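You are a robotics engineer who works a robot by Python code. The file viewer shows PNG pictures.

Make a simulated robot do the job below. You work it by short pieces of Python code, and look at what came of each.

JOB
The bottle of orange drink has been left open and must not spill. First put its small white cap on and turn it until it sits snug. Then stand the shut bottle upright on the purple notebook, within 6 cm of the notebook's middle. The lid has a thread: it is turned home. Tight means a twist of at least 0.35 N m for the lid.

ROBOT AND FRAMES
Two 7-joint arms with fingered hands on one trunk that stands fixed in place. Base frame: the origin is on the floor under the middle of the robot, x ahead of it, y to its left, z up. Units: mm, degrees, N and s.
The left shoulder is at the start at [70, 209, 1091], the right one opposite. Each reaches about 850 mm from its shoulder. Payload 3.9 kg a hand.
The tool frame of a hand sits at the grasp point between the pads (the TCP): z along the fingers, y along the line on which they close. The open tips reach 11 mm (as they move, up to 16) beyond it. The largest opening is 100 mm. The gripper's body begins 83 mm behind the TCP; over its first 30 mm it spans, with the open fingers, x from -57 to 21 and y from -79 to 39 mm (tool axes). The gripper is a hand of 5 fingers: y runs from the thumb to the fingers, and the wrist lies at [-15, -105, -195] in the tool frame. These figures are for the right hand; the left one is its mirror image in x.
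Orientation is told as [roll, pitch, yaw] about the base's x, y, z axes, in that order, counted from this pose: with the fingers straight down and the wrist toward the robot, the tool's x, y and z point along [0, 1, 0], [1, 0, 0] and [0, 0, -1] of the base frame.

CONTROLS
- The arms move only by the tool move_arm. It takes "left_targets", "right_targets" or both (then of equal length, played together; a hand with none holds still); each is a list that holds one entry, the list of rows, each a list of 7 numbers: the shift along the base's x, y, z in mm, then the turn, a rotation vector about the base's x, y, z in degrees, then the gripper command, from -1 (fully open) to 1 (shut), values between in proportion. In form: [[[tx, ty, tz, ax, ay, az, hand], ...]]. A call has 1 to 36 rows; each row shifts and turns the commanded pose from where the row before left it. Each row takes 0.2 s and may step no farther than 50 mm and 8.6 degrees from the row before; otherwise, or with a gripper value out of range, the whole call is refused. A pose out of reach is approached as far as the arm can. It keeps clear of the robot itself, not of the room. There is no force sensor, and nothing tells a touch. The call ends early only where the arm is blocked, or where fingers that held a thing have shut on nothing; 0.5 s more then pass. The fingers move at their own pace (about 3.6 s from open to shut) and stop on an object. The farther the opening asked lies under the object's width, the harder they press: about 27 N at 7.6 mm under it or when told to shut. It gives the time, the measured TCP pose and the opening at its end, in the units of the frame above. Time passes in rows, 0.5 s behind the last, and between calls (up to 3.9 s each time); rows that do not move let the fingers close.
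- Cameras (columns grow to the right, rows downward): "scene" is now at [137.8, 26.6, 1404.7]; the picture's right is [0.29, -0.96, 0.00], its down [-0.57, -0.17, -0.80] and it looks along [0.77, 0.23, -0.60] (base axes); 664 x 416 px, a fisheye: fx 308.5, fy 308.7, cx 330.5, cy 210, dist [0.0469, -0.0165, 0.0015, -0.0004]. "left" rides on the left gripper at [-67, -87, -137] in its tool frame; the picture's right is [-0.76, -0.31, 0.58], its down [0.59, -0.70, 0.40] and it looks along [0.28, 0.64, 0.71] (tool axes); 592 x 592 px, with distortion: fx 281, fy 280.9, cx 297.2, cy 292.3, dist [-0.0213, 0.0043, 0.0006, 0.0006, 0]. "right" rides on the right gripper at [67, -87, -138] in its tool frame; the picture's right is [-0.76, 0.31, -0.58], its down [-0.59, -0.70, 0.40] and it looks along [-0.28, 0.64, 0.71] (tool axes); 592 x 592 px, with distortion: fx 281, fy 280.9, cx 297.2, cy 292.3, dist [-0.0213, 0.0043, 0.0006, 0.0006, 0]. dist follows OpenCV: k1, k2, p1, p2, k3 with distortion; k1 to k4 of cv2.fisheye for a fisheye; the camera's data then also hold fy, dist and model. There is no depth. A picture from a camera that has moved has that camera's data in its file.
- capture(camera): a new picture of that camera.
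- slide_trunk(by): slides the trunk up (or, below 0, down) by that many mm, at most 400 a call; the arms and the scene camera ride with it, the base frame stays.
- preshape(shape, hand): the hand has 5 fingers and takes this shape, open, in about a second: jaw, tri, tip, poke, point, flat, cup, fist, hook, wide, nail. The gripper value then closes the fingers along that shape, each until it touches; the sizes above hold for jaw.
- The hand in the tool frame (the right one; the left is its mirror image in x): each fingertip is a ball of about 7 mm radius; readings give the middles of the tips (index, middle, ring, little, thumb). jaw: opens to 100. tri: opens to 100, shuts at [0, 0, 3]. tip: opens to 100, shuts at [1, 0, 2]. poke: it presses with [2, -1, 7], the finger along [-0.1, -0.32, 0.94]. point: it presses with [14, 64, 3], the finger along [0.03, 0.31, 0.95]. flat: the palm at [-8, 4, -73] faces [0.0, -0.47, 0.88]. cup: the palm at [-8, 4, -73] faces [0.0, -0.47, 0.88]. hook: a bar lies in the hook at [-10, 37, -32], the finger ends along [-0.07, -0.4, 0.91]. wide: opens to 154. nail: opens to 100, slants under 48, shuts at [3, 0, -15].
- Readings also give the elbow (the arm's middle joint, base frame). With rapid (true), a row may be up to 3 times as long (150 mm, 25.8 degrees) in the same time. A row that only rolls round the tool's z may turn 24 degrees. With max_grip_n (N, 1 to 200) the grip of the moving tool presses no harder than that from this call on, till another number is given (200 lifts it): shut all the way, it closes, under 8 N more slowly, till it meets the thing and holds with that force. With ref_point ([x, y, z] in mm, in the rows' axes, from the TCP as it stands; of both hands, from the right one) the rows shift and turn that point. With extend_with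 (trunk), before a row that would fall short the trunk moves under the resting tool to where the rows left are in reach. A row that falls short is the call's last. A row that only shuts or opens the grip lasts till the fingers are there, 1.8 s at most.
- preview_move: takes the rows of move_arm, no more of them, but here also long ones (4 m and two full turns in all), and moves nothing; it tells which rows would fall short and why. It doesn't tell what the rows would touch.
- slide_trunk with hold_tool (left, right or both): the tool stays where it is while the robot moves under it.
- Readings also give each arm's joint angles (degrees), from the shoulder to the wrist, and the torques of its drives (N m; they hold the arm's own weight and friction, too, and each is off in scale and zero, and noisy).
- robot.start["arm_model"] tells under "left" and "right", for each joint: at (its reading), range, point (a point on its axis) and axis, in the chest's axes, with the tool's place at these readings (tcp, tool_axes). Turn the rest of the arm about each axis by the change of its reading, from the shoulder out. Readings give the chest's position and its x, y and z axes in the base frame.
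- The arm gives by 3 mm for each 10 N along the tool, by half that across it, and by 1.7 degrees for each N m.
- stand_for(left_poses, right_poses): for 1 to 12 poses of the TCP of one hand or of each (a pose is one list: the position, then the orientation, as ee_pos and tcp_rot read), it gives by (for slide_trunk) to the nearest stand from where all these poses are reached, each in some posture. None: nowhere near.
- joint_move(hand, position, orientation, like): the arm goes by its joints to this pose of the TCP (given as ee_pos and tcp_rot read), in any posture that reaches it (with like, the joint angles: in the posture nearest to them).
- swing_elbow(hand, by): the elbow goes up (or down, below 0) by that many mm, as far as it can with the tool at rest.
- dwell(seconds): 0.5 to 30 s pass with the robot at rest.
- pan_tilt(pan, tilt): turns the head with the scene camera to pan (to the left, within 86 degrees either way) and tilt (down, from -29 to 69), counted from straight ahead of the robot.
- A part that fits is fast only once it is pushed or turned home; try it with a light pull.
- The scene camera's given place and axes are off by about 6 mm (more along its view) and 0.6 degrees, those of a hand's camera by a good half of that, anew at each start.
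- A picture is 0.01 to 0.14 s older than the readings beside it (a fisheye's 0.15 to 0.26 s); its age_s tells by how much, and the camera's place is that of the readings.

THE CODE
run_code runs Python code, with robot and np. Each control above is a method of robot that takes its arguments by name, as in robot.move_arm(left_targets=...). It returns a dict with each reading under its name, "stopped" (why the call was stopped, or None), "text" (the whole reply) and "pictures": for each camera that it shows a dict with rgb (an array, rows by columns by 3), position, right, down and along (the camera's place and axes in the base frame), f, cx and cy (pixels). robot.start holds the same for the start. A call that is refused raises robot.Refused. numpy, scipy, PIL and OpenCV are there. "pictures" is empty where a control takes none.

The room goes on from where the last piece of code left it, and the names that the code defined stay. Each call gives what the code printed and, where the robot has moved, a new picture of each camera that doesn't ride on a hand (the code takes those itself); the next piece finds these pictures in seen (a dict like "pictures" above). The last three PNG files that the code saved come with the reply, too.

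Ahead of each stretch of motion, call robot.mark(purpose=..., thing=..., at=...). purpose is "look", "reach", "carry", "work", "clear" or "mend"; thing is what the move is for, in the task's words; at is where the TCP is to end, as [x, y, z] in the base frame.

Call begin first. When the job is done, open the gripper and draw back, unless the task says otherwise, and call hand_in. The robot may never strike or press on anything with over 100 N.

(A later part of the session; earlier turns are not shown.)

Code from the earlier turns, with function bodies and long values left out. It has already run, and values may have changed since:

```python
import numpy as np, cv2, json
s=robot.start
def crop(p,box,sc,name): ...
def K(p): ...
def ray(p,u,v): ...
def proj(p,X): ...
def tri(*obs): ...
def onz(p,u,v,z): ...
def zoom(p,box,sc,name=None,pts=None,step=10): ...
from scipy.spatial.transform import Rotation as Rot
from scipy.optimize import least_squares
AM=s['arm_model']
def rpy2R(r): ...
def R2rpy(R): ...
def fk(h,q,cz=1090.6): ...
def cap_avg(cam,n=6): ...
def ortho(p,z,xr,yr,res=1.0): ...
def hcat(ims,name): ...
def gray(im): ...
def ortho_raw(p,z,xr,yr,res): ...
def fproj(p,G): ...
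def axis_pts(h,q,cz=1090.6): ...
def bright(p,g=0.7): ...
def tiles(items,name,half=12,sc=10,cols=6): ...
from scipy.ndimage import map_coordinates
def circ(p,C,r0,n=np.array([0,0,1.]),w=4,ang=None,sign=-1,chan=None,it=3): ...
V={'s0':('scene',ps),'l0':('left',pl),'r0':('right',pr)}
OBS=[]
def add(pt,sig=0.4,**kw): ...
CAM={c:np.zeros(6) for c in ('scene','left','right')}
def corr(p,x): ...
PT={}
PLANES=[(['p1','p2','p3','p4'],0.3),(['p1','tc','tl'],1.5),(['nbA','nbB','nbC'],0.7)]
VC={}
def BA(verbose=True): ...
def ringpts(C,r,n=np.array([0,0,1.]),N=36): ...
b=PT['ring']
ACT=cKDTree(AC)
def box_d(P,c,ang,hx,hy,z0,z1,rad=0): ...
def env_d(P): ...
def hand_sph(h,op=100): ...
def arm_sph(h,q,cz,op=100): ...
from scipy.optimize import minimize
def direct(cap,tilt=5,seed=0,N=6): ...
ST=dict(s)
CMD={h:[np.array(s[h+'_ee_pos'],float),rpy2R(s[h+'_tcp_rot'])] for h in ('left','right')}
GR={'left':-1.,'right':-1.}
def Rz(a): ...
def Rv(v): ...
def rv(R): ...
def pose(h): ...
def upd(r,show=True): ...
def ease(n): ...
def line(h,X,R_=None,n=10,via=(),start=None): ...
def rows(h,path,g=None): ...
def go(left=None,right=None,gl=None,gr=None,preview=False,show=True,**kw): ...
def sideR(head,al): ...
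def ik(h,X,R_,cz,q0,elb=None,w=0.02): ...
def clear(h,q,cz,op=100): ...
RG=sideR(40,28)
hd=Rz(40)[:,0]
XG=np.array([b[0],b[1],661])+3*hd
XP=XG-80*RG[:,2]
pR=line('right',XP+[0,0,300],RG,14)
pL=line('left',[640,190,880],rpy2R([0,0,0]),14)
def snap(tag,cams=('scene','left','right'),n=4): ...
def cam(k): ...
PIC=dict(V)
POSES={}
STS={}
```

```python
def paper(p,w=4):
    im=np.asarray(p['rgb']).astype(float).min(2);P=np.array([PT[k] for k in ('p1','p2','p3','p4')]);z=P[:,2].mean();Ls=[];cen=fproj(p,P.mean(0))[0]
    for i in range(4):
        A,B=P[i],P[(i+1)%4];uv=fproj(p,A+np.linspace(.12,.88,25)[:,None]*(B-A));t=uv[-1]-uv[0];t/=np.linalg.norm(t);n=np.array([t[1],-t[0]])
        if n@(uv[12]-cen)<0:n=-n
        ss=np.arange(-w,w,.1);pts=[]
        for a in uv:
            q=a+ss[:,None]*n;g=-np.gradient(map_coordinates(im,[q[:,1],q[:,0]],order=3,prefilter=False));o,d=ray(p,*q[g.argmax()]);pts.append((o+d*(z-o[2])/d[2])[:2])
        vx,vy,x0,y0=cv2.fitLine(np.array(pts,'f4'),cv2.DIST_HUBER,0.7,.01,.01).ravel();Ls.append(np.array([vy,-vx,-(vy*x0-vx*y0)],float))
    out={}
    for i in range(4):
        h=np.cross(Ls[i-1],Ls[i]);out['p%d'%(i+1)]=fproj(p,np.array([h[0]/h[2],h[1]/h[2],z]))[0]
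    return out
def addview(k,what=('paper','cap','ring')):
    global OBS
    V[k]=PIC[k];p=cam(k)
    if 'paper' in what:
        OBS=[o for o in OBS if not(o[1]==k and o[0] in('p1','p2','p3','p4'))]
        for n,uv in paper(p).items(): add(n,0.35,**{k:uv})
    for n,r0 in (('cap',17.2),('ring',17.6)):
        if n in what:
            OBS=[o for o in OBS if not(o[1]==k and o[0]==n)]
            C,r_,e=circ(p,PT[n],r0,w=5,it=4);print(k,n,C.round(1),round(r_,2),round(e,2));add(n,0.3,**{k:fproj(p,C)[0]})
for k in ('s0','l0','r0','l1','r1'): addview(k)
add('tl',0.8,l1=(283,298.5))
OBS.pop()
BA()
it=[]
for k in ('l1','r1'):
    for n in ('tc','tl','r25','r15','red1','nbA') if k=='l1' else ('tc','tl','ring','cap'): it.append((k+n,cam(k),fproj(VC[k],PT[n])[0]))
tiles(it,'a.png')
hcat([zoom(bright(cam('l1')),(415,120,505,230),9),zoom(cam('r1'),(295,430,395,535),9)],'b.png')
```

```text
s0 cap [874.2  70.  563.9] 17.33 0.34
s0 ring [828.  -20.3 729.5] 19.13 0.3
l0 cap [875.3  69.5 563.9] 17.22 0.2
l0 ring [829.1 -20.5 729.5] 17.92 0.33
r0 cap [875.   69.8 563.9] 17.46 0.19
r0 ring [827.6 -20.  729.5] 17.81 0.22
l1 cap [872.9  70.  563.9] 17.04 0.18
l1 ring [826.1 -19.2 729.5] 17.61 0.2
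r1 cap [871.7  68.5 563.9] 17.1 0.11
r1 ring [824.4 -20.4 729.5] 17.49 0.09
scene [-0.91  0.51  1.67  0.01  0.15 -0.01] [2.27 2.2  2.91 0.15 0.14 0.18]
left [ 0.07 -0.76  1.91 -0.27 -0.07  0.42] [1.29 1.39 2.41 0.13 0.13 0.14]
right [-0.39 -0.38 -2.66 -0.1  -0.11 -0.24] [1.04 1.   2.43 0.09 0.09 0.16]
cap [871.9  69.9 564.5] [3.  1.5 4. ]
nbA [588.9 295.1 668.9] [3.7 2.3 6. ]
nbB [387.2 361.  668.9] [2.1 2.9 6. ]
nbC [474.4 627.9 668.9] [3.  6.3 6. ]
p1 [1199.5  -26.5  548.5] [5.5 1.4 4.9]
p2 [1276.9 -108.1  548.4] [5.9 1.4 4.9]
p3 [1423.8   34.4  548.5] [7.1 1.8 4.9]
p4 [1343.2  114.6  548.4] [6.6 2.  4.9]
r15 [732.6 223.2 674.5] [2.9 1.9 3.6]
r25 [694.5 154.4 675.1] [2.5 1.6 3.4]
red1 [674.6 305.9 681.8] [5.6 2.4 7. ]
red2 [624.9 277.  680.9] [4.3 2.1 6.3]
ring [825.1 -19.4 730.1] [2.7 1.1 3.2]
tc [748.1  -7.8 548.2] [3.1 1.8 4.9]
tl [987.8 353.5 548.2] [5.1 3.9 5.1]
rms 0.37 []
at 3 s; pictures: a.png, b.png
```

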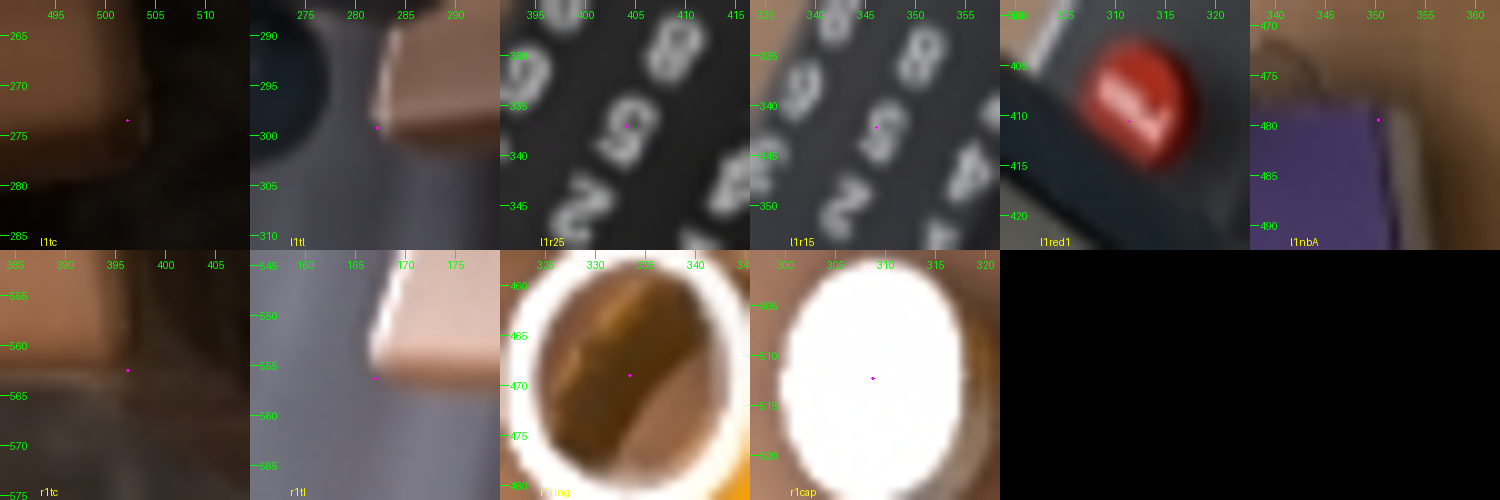

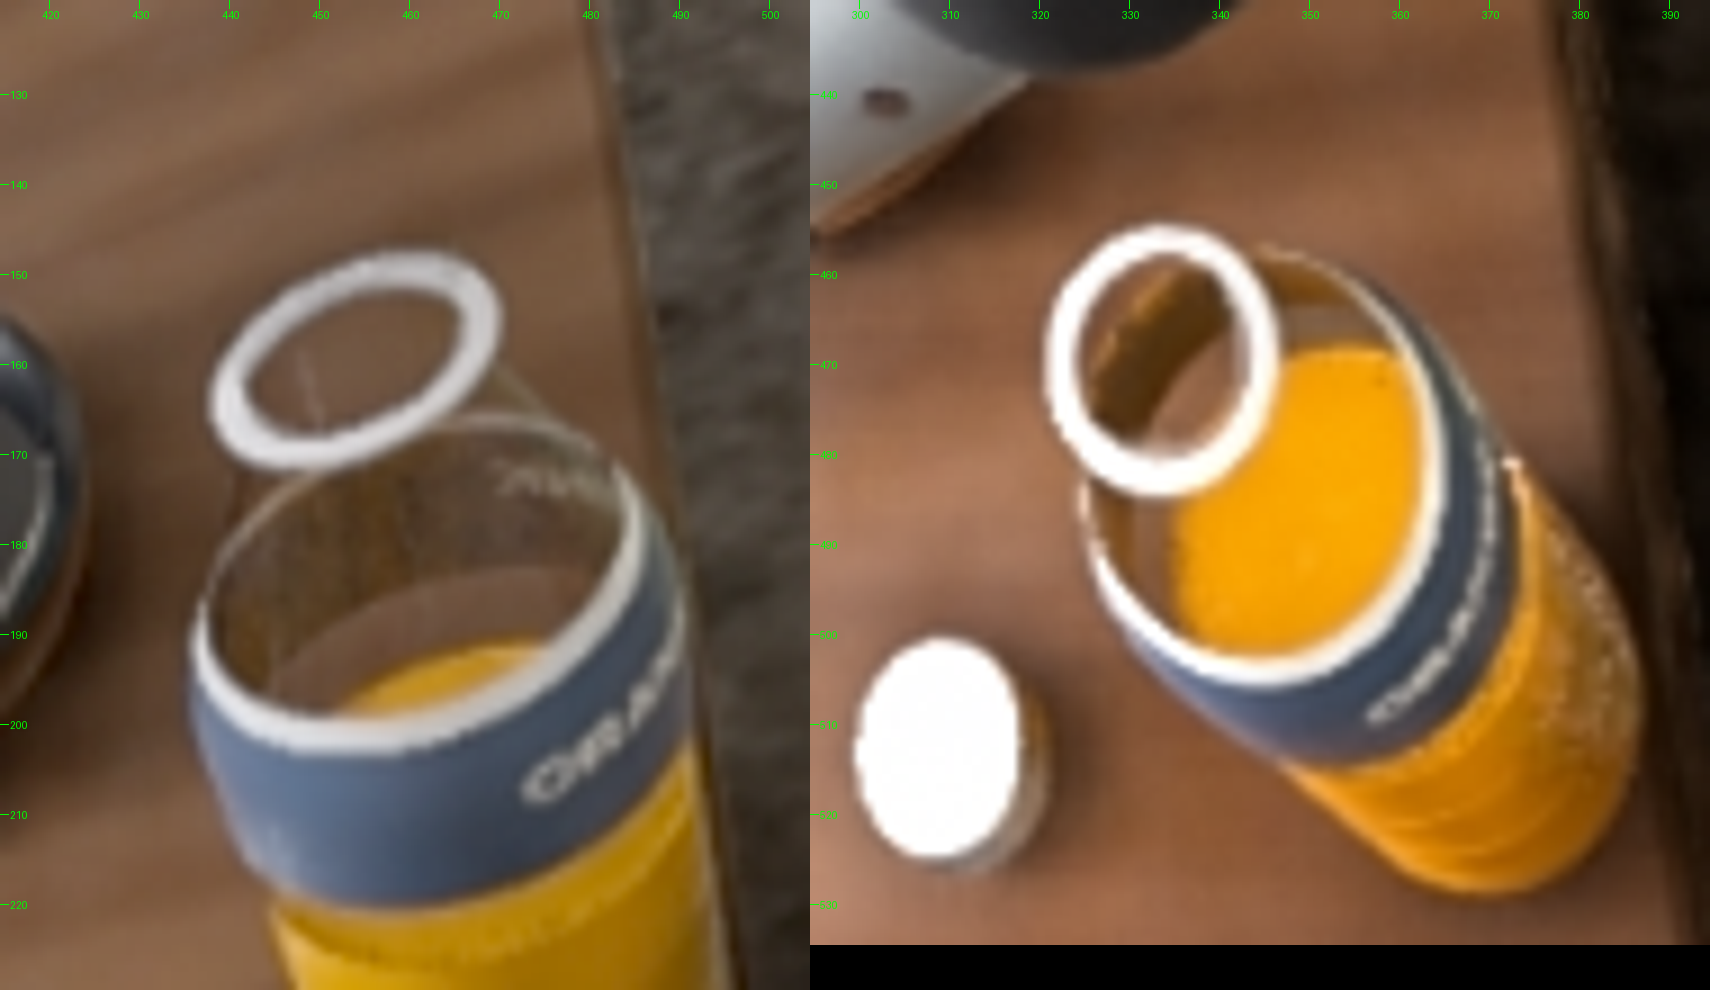

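```python
add('r25',0.5,l1=(404.5,337.7));add('r15',0.5,l1=(346.8,342.8));add('nbA',0.7,l1=(350.3,478.2));add('red1',0.6,l1=(312.2,409));add('tl',0.8,l1=(282,299),r1=(166.5,555.5));add('tc',1,l1=(503,274),r1=(395.7,562.3))
r=upd(robot.slide_trunk(by=-300,hold_tool='left'))
snap('2')
hcat([zoom(cam(k),(0,0,592,592),1.6,pts=fproj(cam(k),np.array(list(PT.values()))),step=50) for k in ('l2','r2')],'a.png')
```

```text
t 8.3 stopped None chest [0.5, 0.1, 791.4]
left [639.5, 188.6, 879.5] [-0.3, -0.2, 0.0] open 99.8 err [-0.5 -1.4 -0.5] [-0.3 -0.2 -0. ] 
  q [156.5, 17.2, 23.7, 71.3, -17.3, -66.1, 36.9] tau [16.05, -3.04, 2.52, -5.85, -0.37, 0.31, 0.11] elbow [207.0, 282.2, 1036.1]
right [778.0, -62.4, 699.4] [62.1, -0.2, -49.9] open 100.0 err [   1.7    1.  -299.2] [-0.09 -0.21  0.1 ] 
  q [133.7, -14.2, 3.3, 81.0, 27.1, 20.1, 47.8] tau [16.22, 1.64, -1.8, -7.5, -0.2, 0.8, -0.06] elbow [291.9, -135.9, 961.3]
at 8 s; pictures: scene, a.png
```

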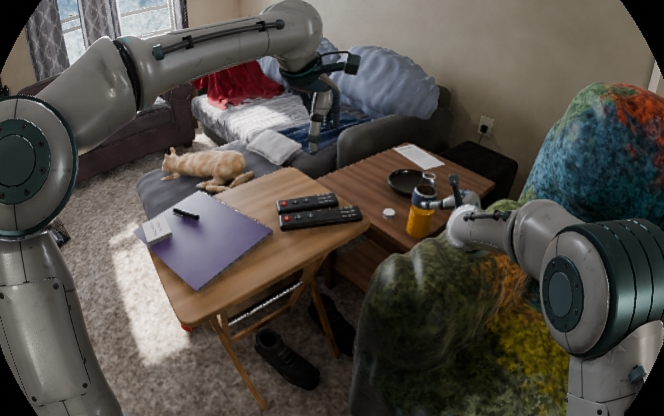

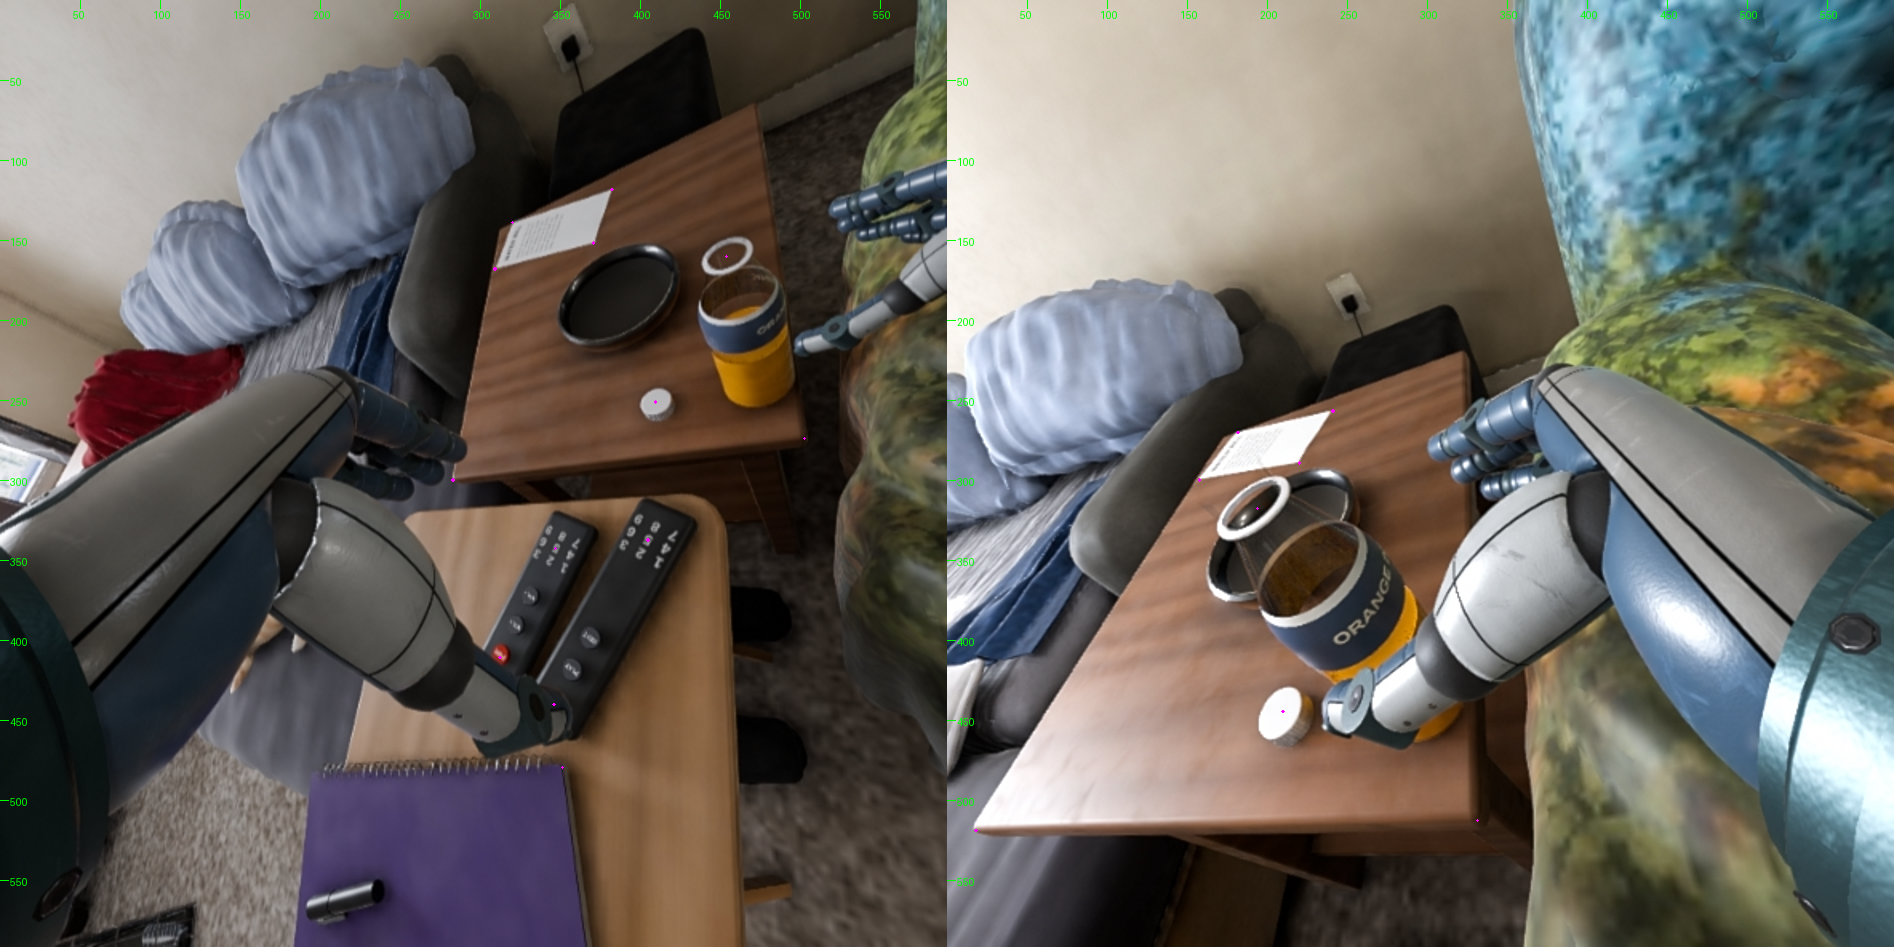

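```python
CMD['right'][0]=CMD['right'][0]-[0,0,300]
import inspect
def BA(verbose=True):
    names=sorted({o[0] for o in OBS});cams=list(CAM);vs=list(V)
    for n in names:
        if n not in PT: PT[n]=tri(*[(V[v][1],*uv) for pt,v,uv,sg in OBS if pt==n])[0]
    def unpack(x):
        return {c:x[6*i:6*i+6] for i,c in enumerate(cams)},{v:x[18+6*i:24+6*i] for i,v in enumerate(vs)},{n:x[18+6*len(vs)+3*i:21+6*len(vs)+3*i] for i,n in enumerate(names)}
    def f(x):
        c,vv,P=unpack(x);Q={v:corr(V[v][1],c[V[v][0]]+vv[v]) for v in vs};r=[]
        for pt,v,uv,sg in OBS: r+=list((fproj(Q[v],P[pt])[0]-uv)/sg)
        for k in cams: r+=list(c[k]/(np.array([3,3,5,.35,.35,.35])*(1 if k=='scene' else .6)))
        for v in vs: r+=list(vv[v]/np.array([.6,.6,.6,.07,.07,.07]))
        for ns,sg in PLANES: r+=[(P[n][2]-P[ns[0]][2])/sg for n in ns[1:]]
        return np.array(r)
    o=least_squares(f,np.concatenate([CAM[c] for c in cams]+[np.zeros(6*len(vs))]+[PT[n] for n in names]),loss='soft_l1',f_scale=2)
    c,vv,P=unpack(o.x);CAM.update(c);PT.update(P)
    for v in vs: VC[v]=corr(V[v][1],c[V[v][0]]+vv[v])
    sd=np.sqrt(np.diag(np.linalg.inv(o.jac.T@o.jac)));cs,_,Ps=unpack(sd)
    if verbose:
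        for k in cams: print(k,c[k].round(2),cs[k].round(2))
        for n in names: print(n,P[n].round(1),Ps[n].round(1))
        for v in vs: print(v,vv[v].round(2))
        res=o.fun[:2*len(OBS)].reshape(-1,2);print('rms',res.std().round(2),[(OBS[i][0],OBS[i][1],res[i].round(1)) for i in range(len(OBS)) if abs(res[i]).max()>2])
addview('r2');addview('l2');addview('s2')
BA()
pp=cap_avg('right',12)
hcat([zoom(bright(pp,.6),(150,270,240,370),10),zoom(bright(cam('s2')),(120,160,380,300),4,pts=fproj(VC['s2'],np.array(list(PT.values()))))],'a.png')
```

```text
r2 cap [873.2  72.1 564.5] 17.03 0.1
r2 ring [829.  -18.1 730.1] 18.37 0.39
l2 cap [872.   69.5 564.5] 17.04 0.19
l2 ring [825.2 -19.6 730.1] 17.53 0.18
s2 cap [874.   69.9 564.5] 17.4 0.62
s2 ring [828.4 -19.  730.1] 19.66 0.94
scene [0.24 0.22 2.17 0.01 0.11 0.01] [1.83 1.71 2.48 0.12 0.11 0.15]
left [ 0.08 -1.5   0.25 -0.28 -0.12  0.45] [1.14 1.23 1.92 0.1  0.11 0.13]
right [-0.01 -0.22 -3.47 -0.06 -0.11 -0.24] [0.84 0.85 2.16 0.08 0.08 0.13]
cap [869.9  69.6 567.8] [2.2 1.  2.2]
nbA [589.5 294.4 669.6] [2.1 1.6 2.9]
nbB [387.2 360.3 669.7] [2.  1.8 2.9]
nbC [474.5 627.7 669.7] [2.5 3.4 2.9]
p1 [1195.9  -26.2  552. ] [3.2 1.2 2.5]
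p2 [1272.8 -107.4  552. ] [3.5 1.3 2.5]
p3 [1419.5   34.6  552.1] [4.2 1.4 2.5]
p4 [1339.2  113.9  552. ] [3.9 1.4 2.5]
r15 [730.8 222.1 677.3] [2.3 1.3 2.5]
r25 [693.  153.8 677.8] [2.1 1.1 2.3]
red1 [676.8 305.5 680.5] [2.3 1.4 2.7]
red2 [624.5 276.1 682.9] [4.1 1.5 5.7]
ring [823.4 -19.5 732.7] [2.  0.9 1.8]
tc [746.8  -7.8 551.5] [2.1 1.3 2.7]
tl [986.6 352.5 551.6] [3.2 2.3 2.8]
s0 [-0.   -0.    0.01  0.01  0.01 -0.01]
l0 [ 0.16 -0.13  0.12 -0.03  0.02  0.02]
r0 [-0.12 -0.06 -0.21 -0.   -0.01 -0.  ]
l1 [-0.12 -0.2  -0.01  0.01 -0.01  0.01]
r1 [-0.1   0.   -0.12 -0.04 -0.04 -0.01]
r2 [ 0.22  0.04  0.21  0.04  0.04 -0.01]
l2 [-0.03  0.17 -0.1  -0.01 -0.02  0.  ]
s2 [ 0.01  0.01  0.02 -0.01 -0.    0.01]
rms 0.42 []
at 8 s; pictures: a.png
```

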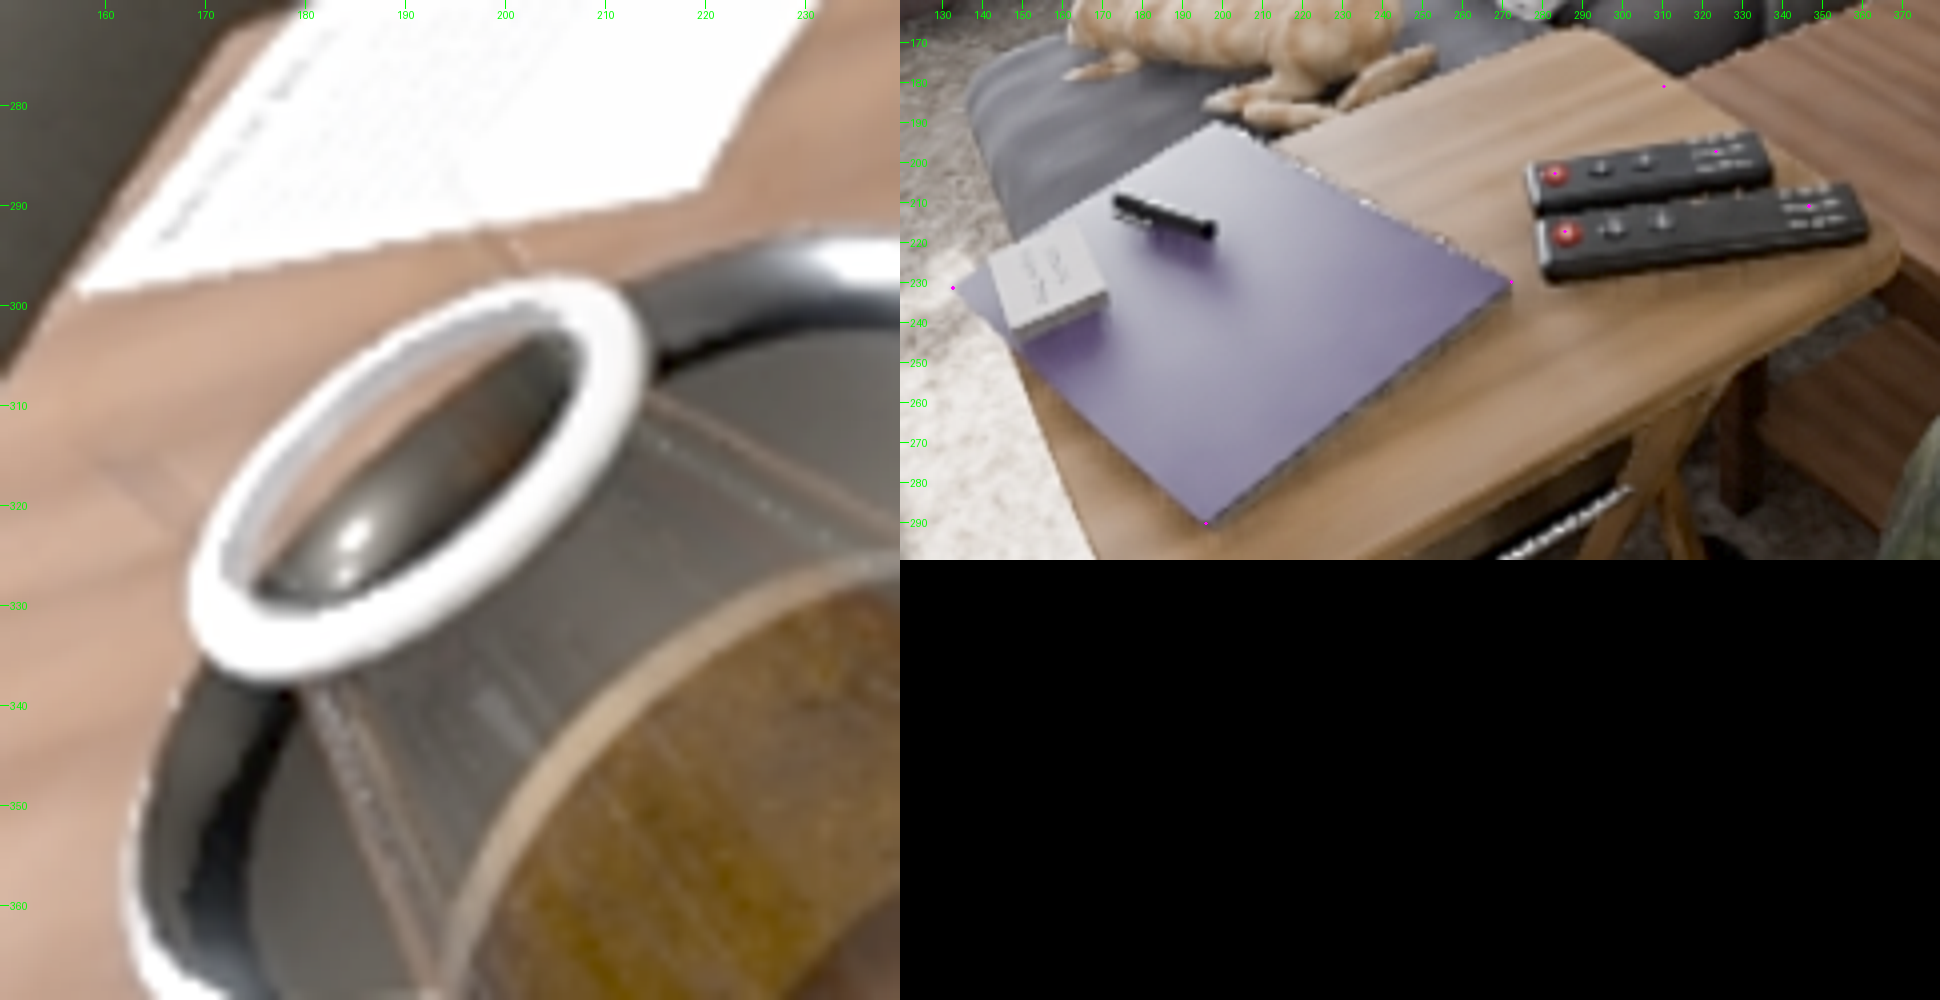

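```python
b=PT['ring'].copy();ZT=552.
XG=np.array([b[0],b[1],663])+3*hd
off=np.array([1.5,0.3,1.0])
pR=line('right',XG-off,RG,8)
go(right=pR,gr=list(np.linspace(-1,-0.75,8)))
snap('3')
X,R_=pose('right');T=X+np.array(ST['right_fingertips'])@R_.T
print(ST['right_fingertips'],np.linalg.norm(T[:,:2]-b[:2],axis=1).round(1),T[:,2].round())
hcat([zoom(bright(cam('l3')),(400,100,592,292),4.5,pts=fproj(cam('l3'),np.vstack([T,b])),step=20),zoom(cam('r3'),(130,180,430,480),3,pts=fproj(cam('r3'),np.vstack([T,b])),step=20)],'a.png')
```

```text
t 10.3 stopped None chest [0.5, 0.1, 791.0]
left [639.5, 188.7, 879.1] [-0.3, -0.2, 0.0] open 99.8 err [-0.5 -1.3 -0.9] [-0.3 -0.2 -0. ] 
  q [156.5, 17.2, 23.7, 71.3, -17.3, -66.1, 36.9] tau [15.96, -2.5, 2.46, -5.85, -0.26, 0.26, 0.12] elbow [208.8, 284.5, 1037.7]
right [824.8, -17.0, 662.4] [62.1, -0.2, -49.9] open 89.3 err [0.6 0.8 0.4] [-0.09 -0.21  0.1 ] 
  q [117.4, -12.1, 10.6, 58.9, 52.4, 22.2, 12.2] tau [18.4, 1.29, -0.11, -8.37, -0.26, 0.3, -0.1] elbow [331.4, -142.6, 892.9]
[[6.0, 50.2, 1.9], [-11.2, 51.4, 4.6], [-26.7, 51.8, 1.0], [-42.8, 48.9, -17.2], [-0.1, -51.8, 2.9]] [49.7 50.5 51.7 58.  53.1] [667. 651. 639. 633. 661.]
at 10 s; pictures: scene, a.png
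```

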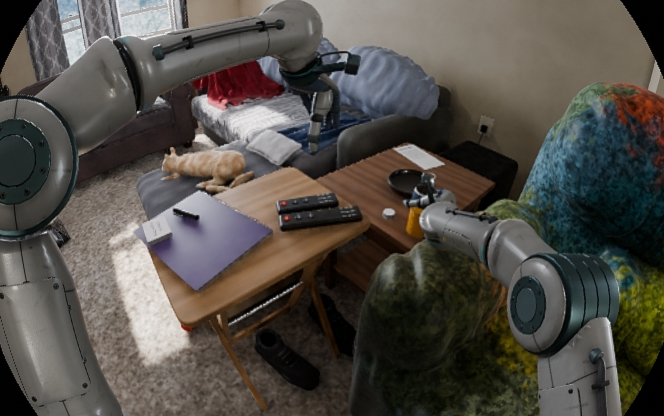

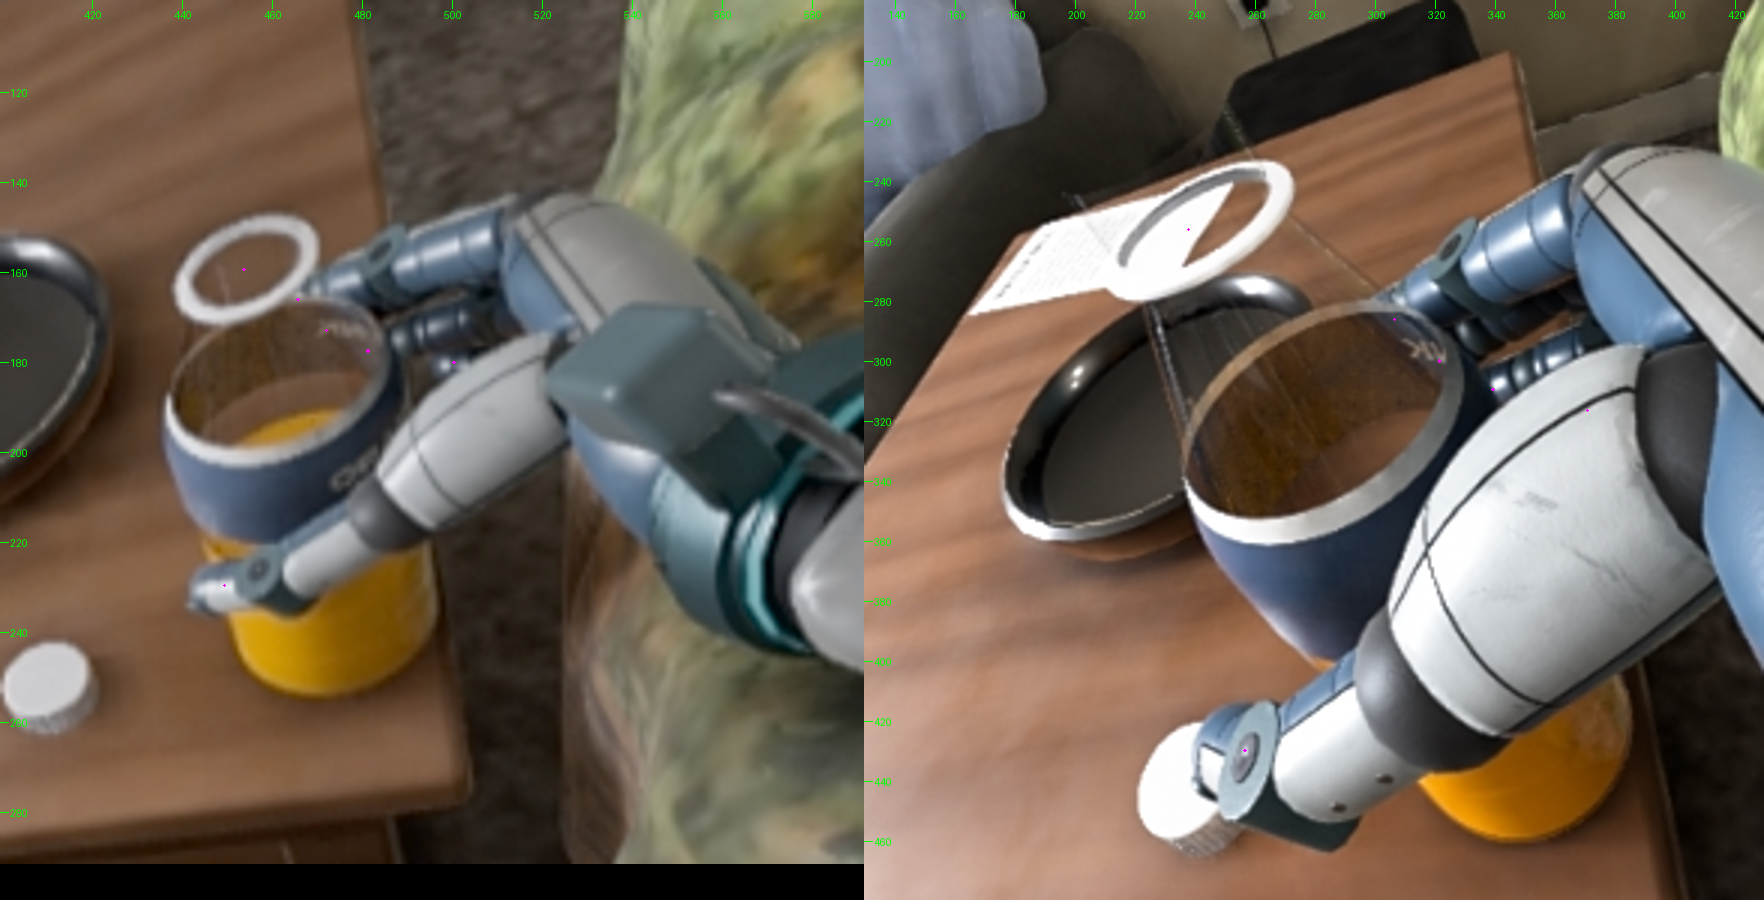

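```python
r3b=cap_avg('right',12)
X1=CMD['right'][0]+1.0*RG[:,1]
go(right=[(X1,RG)]*2,gr=1.0)
snap('4')
X,R_=pose('right');T=X+np.array(ST['right_fingertips'])@R_.T
print(ST['right_fingertips'],np.linalg.norm(T[:,:2]-b[:2],axis=1).round(1),T[:,2].round())
hcat([zoom(bright(cam('l4')),(400,100,592,292),4.5,pts=fproj(cam('l4'),np.vstack([T,b])),step=20),zoom(cam('r4'),(130,180,430,480),3,pts=fproj(cam('r4'),np.vstack([T,b])),step=20)],'a.png')
```

```text
t 11.2 stopped None chest [0.6, 0.0, 791.0]
left [639.6, 188.7, 879.0] [-0.3, -0.2, 0.0] open 99.8 err [-0.4 -1.3 -1. ] [-0.3 -0.2 -0. ] 
  q [156.5, 17.3, 23.7, 71.3, -17.3, -66.1, 36.9] tau [16.35, -3.03, 2.42, -5.9, -0.25, 0.27, 0.1] elbow [208.8, 284.5, 1037.7]
right [825.5, -19.5, 662.4] [62.1, -0.2, -49.9] open 70.0 err [ 0.6 -0.9  0.4] [-0.09 -0.21  0.1 ] 
  q [117.1, -12.0, 10.4, 58.4, 52.9, 21.9, 11.9] tau [18.76, 1.22, 0.11, -7.96, -0.4, 0.26, -0.05] elbow [332.1, -141.5, 894.2]
[[6.0, 37.6, 3.5], [-11.0, 39.2, 4.0], [-26.7, 42.2, 0.9], [-42.9, 43.9, -16.4], [0.6, -44.4, 2.7]] [39.6 40.6 44.8 56.1 43.3] [666. 651. 639. 632. 662.]
at 12 s; pictures: scene, a.png
```

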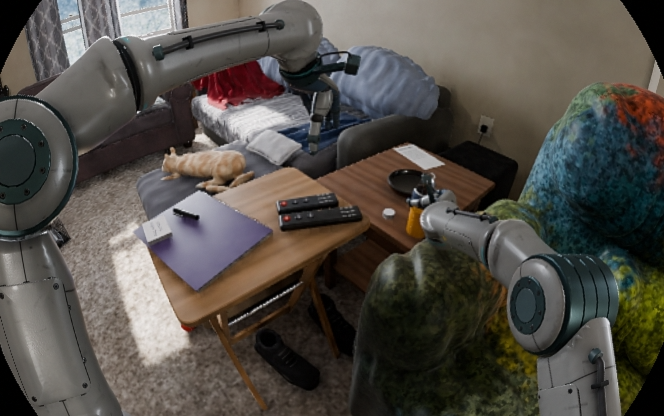

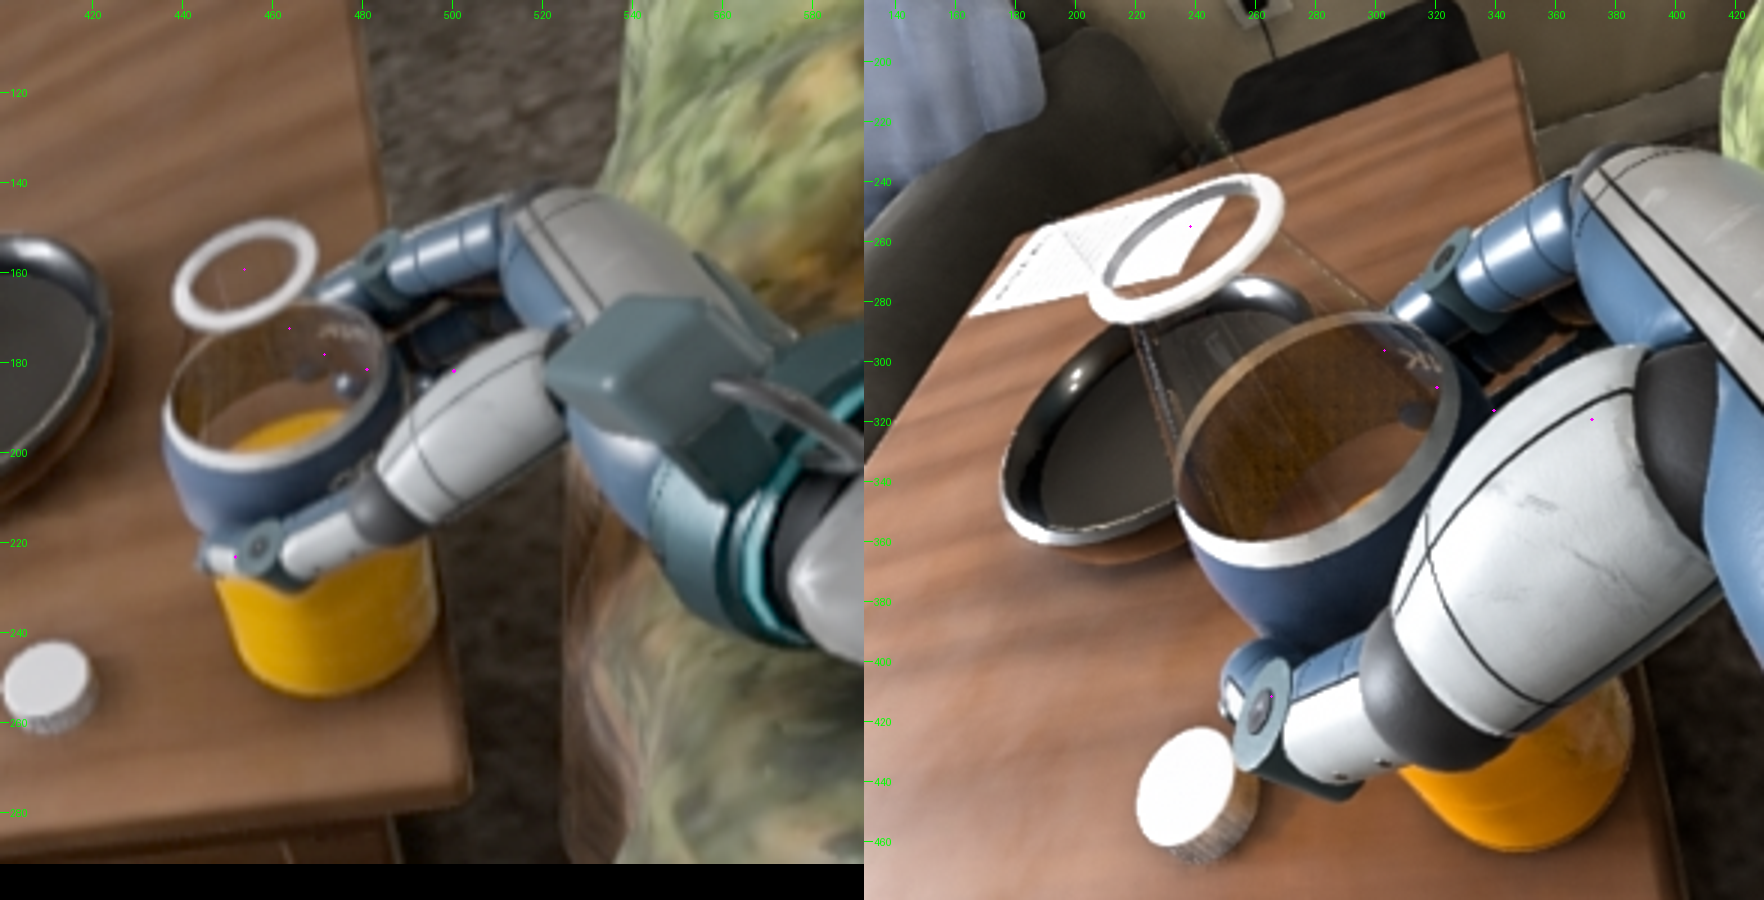

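```python
XK=np.array([725,-120,815.])
robot.mark(purpose='carry',thing='bottle of orange drink',at=[float(a) for a in XK])
X0=CMD['right'][0]
pR=[(X0,RG)]+line('right',XK,RG,14,via=[X0+[0,0,90],X0+[-10,-10,153]])
go(right=pR,preview=True)
print([ (p_[0].round().tolist()) for p_ in pR])
print([int(ACT.query(ringpts(p_[0]-[2,2,111],33))[0].min()) for p_ in pR])
go(right=pR)
snap('5')
print(ST['right_fingertips'])
hcat([zoom(cam(k),(0,0,592,592),1.6,step=50) for k in ('l5','r5')],'a.png')
```

```text
right_targets max step 25.3 0.0
every row is in reach
right fingertips at the last pose, as now bent (base frame): [[756.0, -146.0, 818.0], [747.0, -148.0, 803.0], [741.0, -157.0, 791.0], [727.0, -173.0, 784.0], [702.0, -87.0, 813.0]]
[[825.0, -19.0, 662.0], [825.0, -19.0, 668.0], [825.0, -19.0, 680.0], [824.0, -19.0, 697.0], [823.0, -21.0, 719.0], [820.0, -24.0, 739.0], [815.0, -29.0, 756.0], [809.0, -35.0, 772.0], [800.0, -44.0, 786.0], [789.0, -55.0, 797.0], [775.0, -69.0, 806.0], [757.0, -87.0, 812.0], [742.0, -102.0, 814.0], [731.0, -114.0, 815.0], [725.0, -120.0, 815.0]]
[25, 22, 22, 22, 18, 27, 40, 51, 52, 50, 44, 42, 43, 40, 40]
t 14.9 stopped None chest [0.2, -0.5, 789.3]
left [639.5, 188.8, 880.5] [-0.3, -0.2, 0.0] open 99.8 err [-0.5 -1.2  0.5] [-0.3 -0.2 -0. ] 
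  q [156.4, 17.2, 23.7, 71.1, -17.2, -66.2, 36.8] tau [16.38, -3.28, 2.61, -5.8, -0.29, 0.24, 0.11] elbow [207.2, 282.3, 1036.9]
right [726.5, -119.7, 814.4] [62.1, -0.1, -49.9] open 50.5 err [ 1.5  0.3 -0.6] [-0.01 -0.14  0.1 ] 
  q [152.8, 9.1, 15.9, 95.5, 49.5, 21.7, 2.8] tau [15.99, -0.79, 2.44, -9.74, -0.41, 0.35, 0.03] elbow [226.0, -247.7, 1028.2]
[[5.4, 34.0, 3.2], [-11.2, 35.3, 4.5], [-27.4, 34.7, -0.2], [-43.1, 30.3, -11.8], [-0.1, -35.9, 3.7]]
at 15 s; pictures: scene, a.png
```

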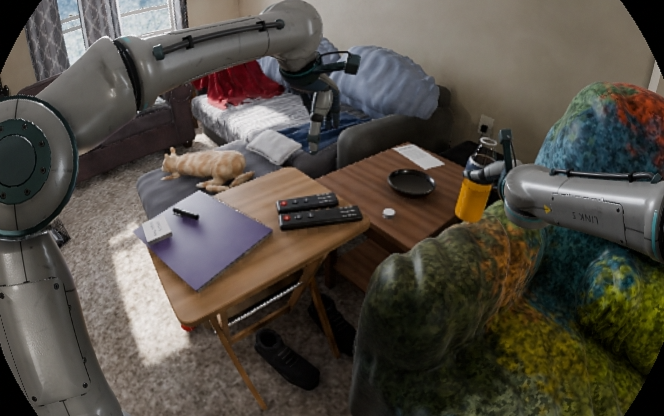

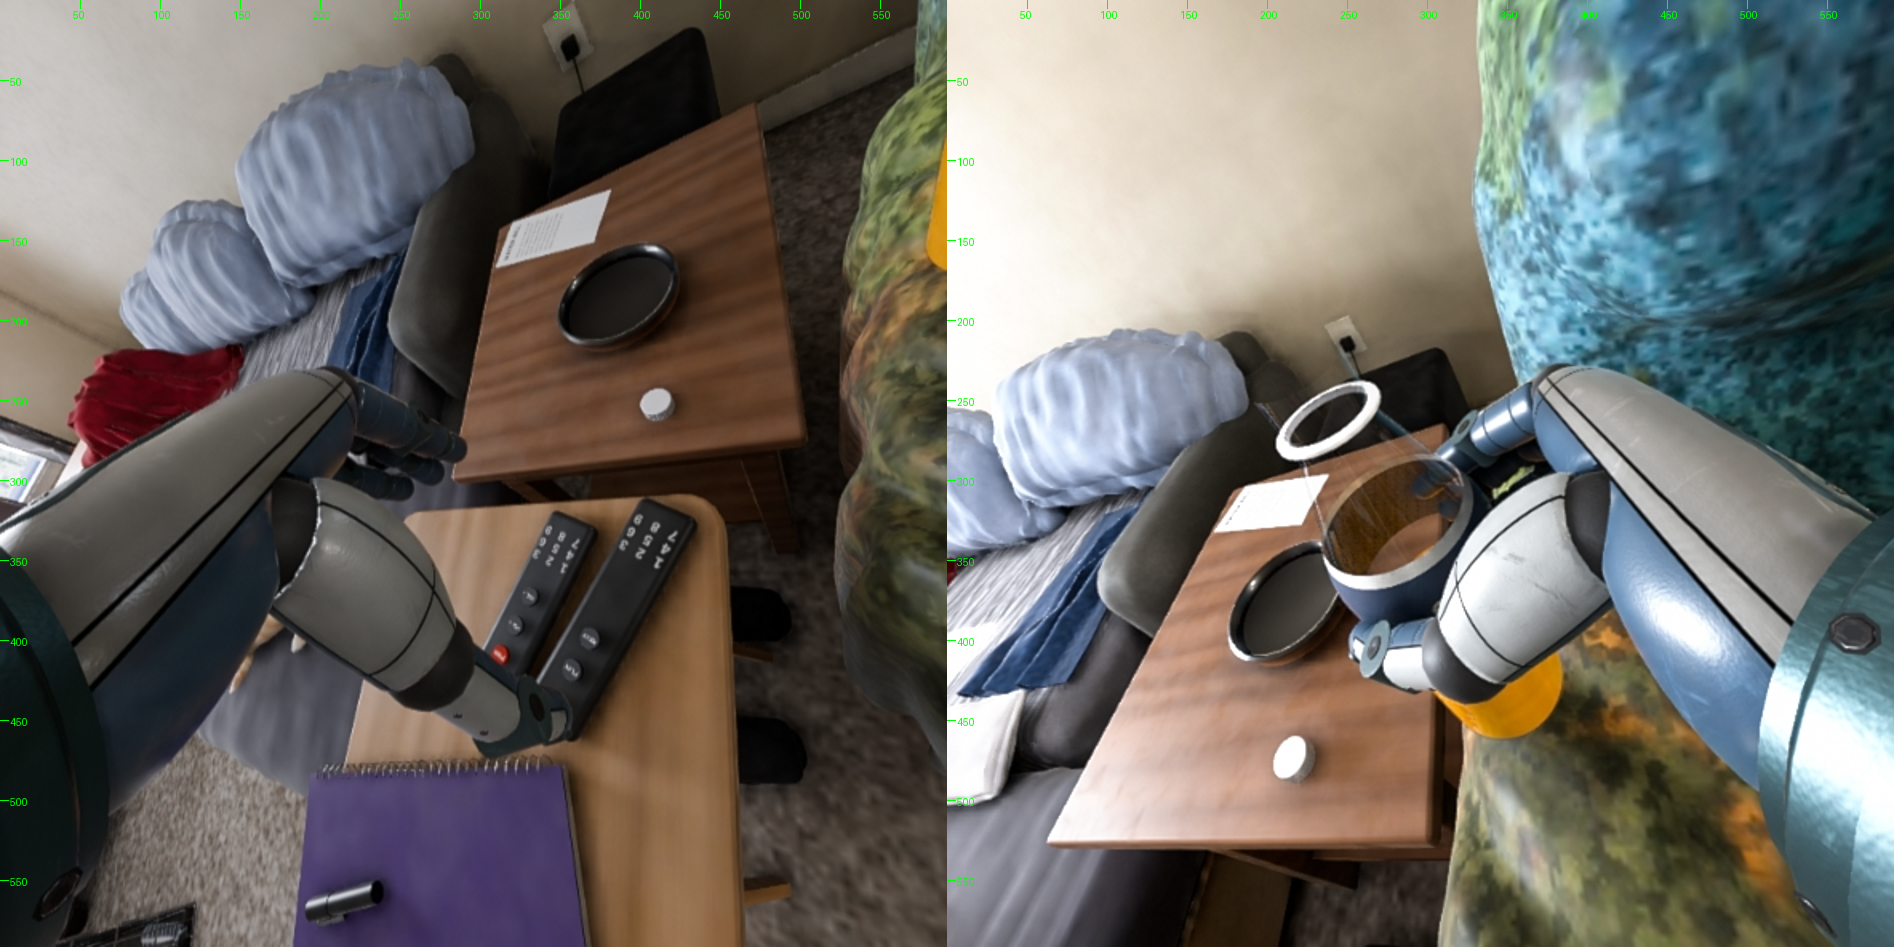

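```python
robot.mark(purpose='reach',thing='small white cap',at=[795.,65.,545.])
r=upd(robot.preshape(shape='flat',hand='left'))
print(ST['left_fingertips'],ST['right_fingertips'])
snap('6')
X,R_=pose('left');T=X+np.array(ST['left_fingertips'])@R_.T
hcat([zoom(bright(cam('l6')),(0,0,592,592),1.5,pts=fproj(cam('l6'),T),step=50),zoom(bright(cam('s6')),(260,0,400,170),5,pts=fproj(cam('s6'),T),step=20)],'a.png')
hcat([zoom(cam(k),(160,200,400,470),3.3,step=20) for k in ('r5','r6')],'b.png')
```

```text
t 15.8 stopped None chest [0.3, -0.3, 789.3]
left [639.6, 188.9, 880.5] [-0.3, -0.2, 0.1] open 0.0 err [-0.4 -1.1  0.5] [-0.3 -0.2  0.1] 
  q [156.4, 17.2, 23.7, 71.1, -17.2, -66.2, 36.9] tau [16.1, -2.74, 2.52, -6.06, -0.4, 0.36, 0.17] elbow [206.0, 280.2, 1034.3]
right [726.8, -119.2, 814.0] [62.0, -0.2, -49.8] open 50.8 err [ 1.8  0.8 -1. ] [-0.15 -0.13  0.2 ] 
  q [152.7, 8.9, 15.8, 95.4, 49.7, 21.6, 2.7] tau [16.04, -0.83, 2.08, -9.39, -0.53, 0.46, 0.03] elbow [227.0, -246.5, 1031.1]
[[-11.8, 91.0, -25.9], [10.7, 98.9, -18.5], [31.7, 93.0, -24.2], [53.5, 71.5, -36.1], [-46.5, 51.1, -42.3]] [[5.4, 34.0, 3.2], [-11.2, 35.3, 4.5], [-27.4, 34.7, -0.2], [-43.1, 30.3, -11.8], [-0.1, -35.9, 3.7]]
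at 16 s; pictures: scene, a.png, b.png
```

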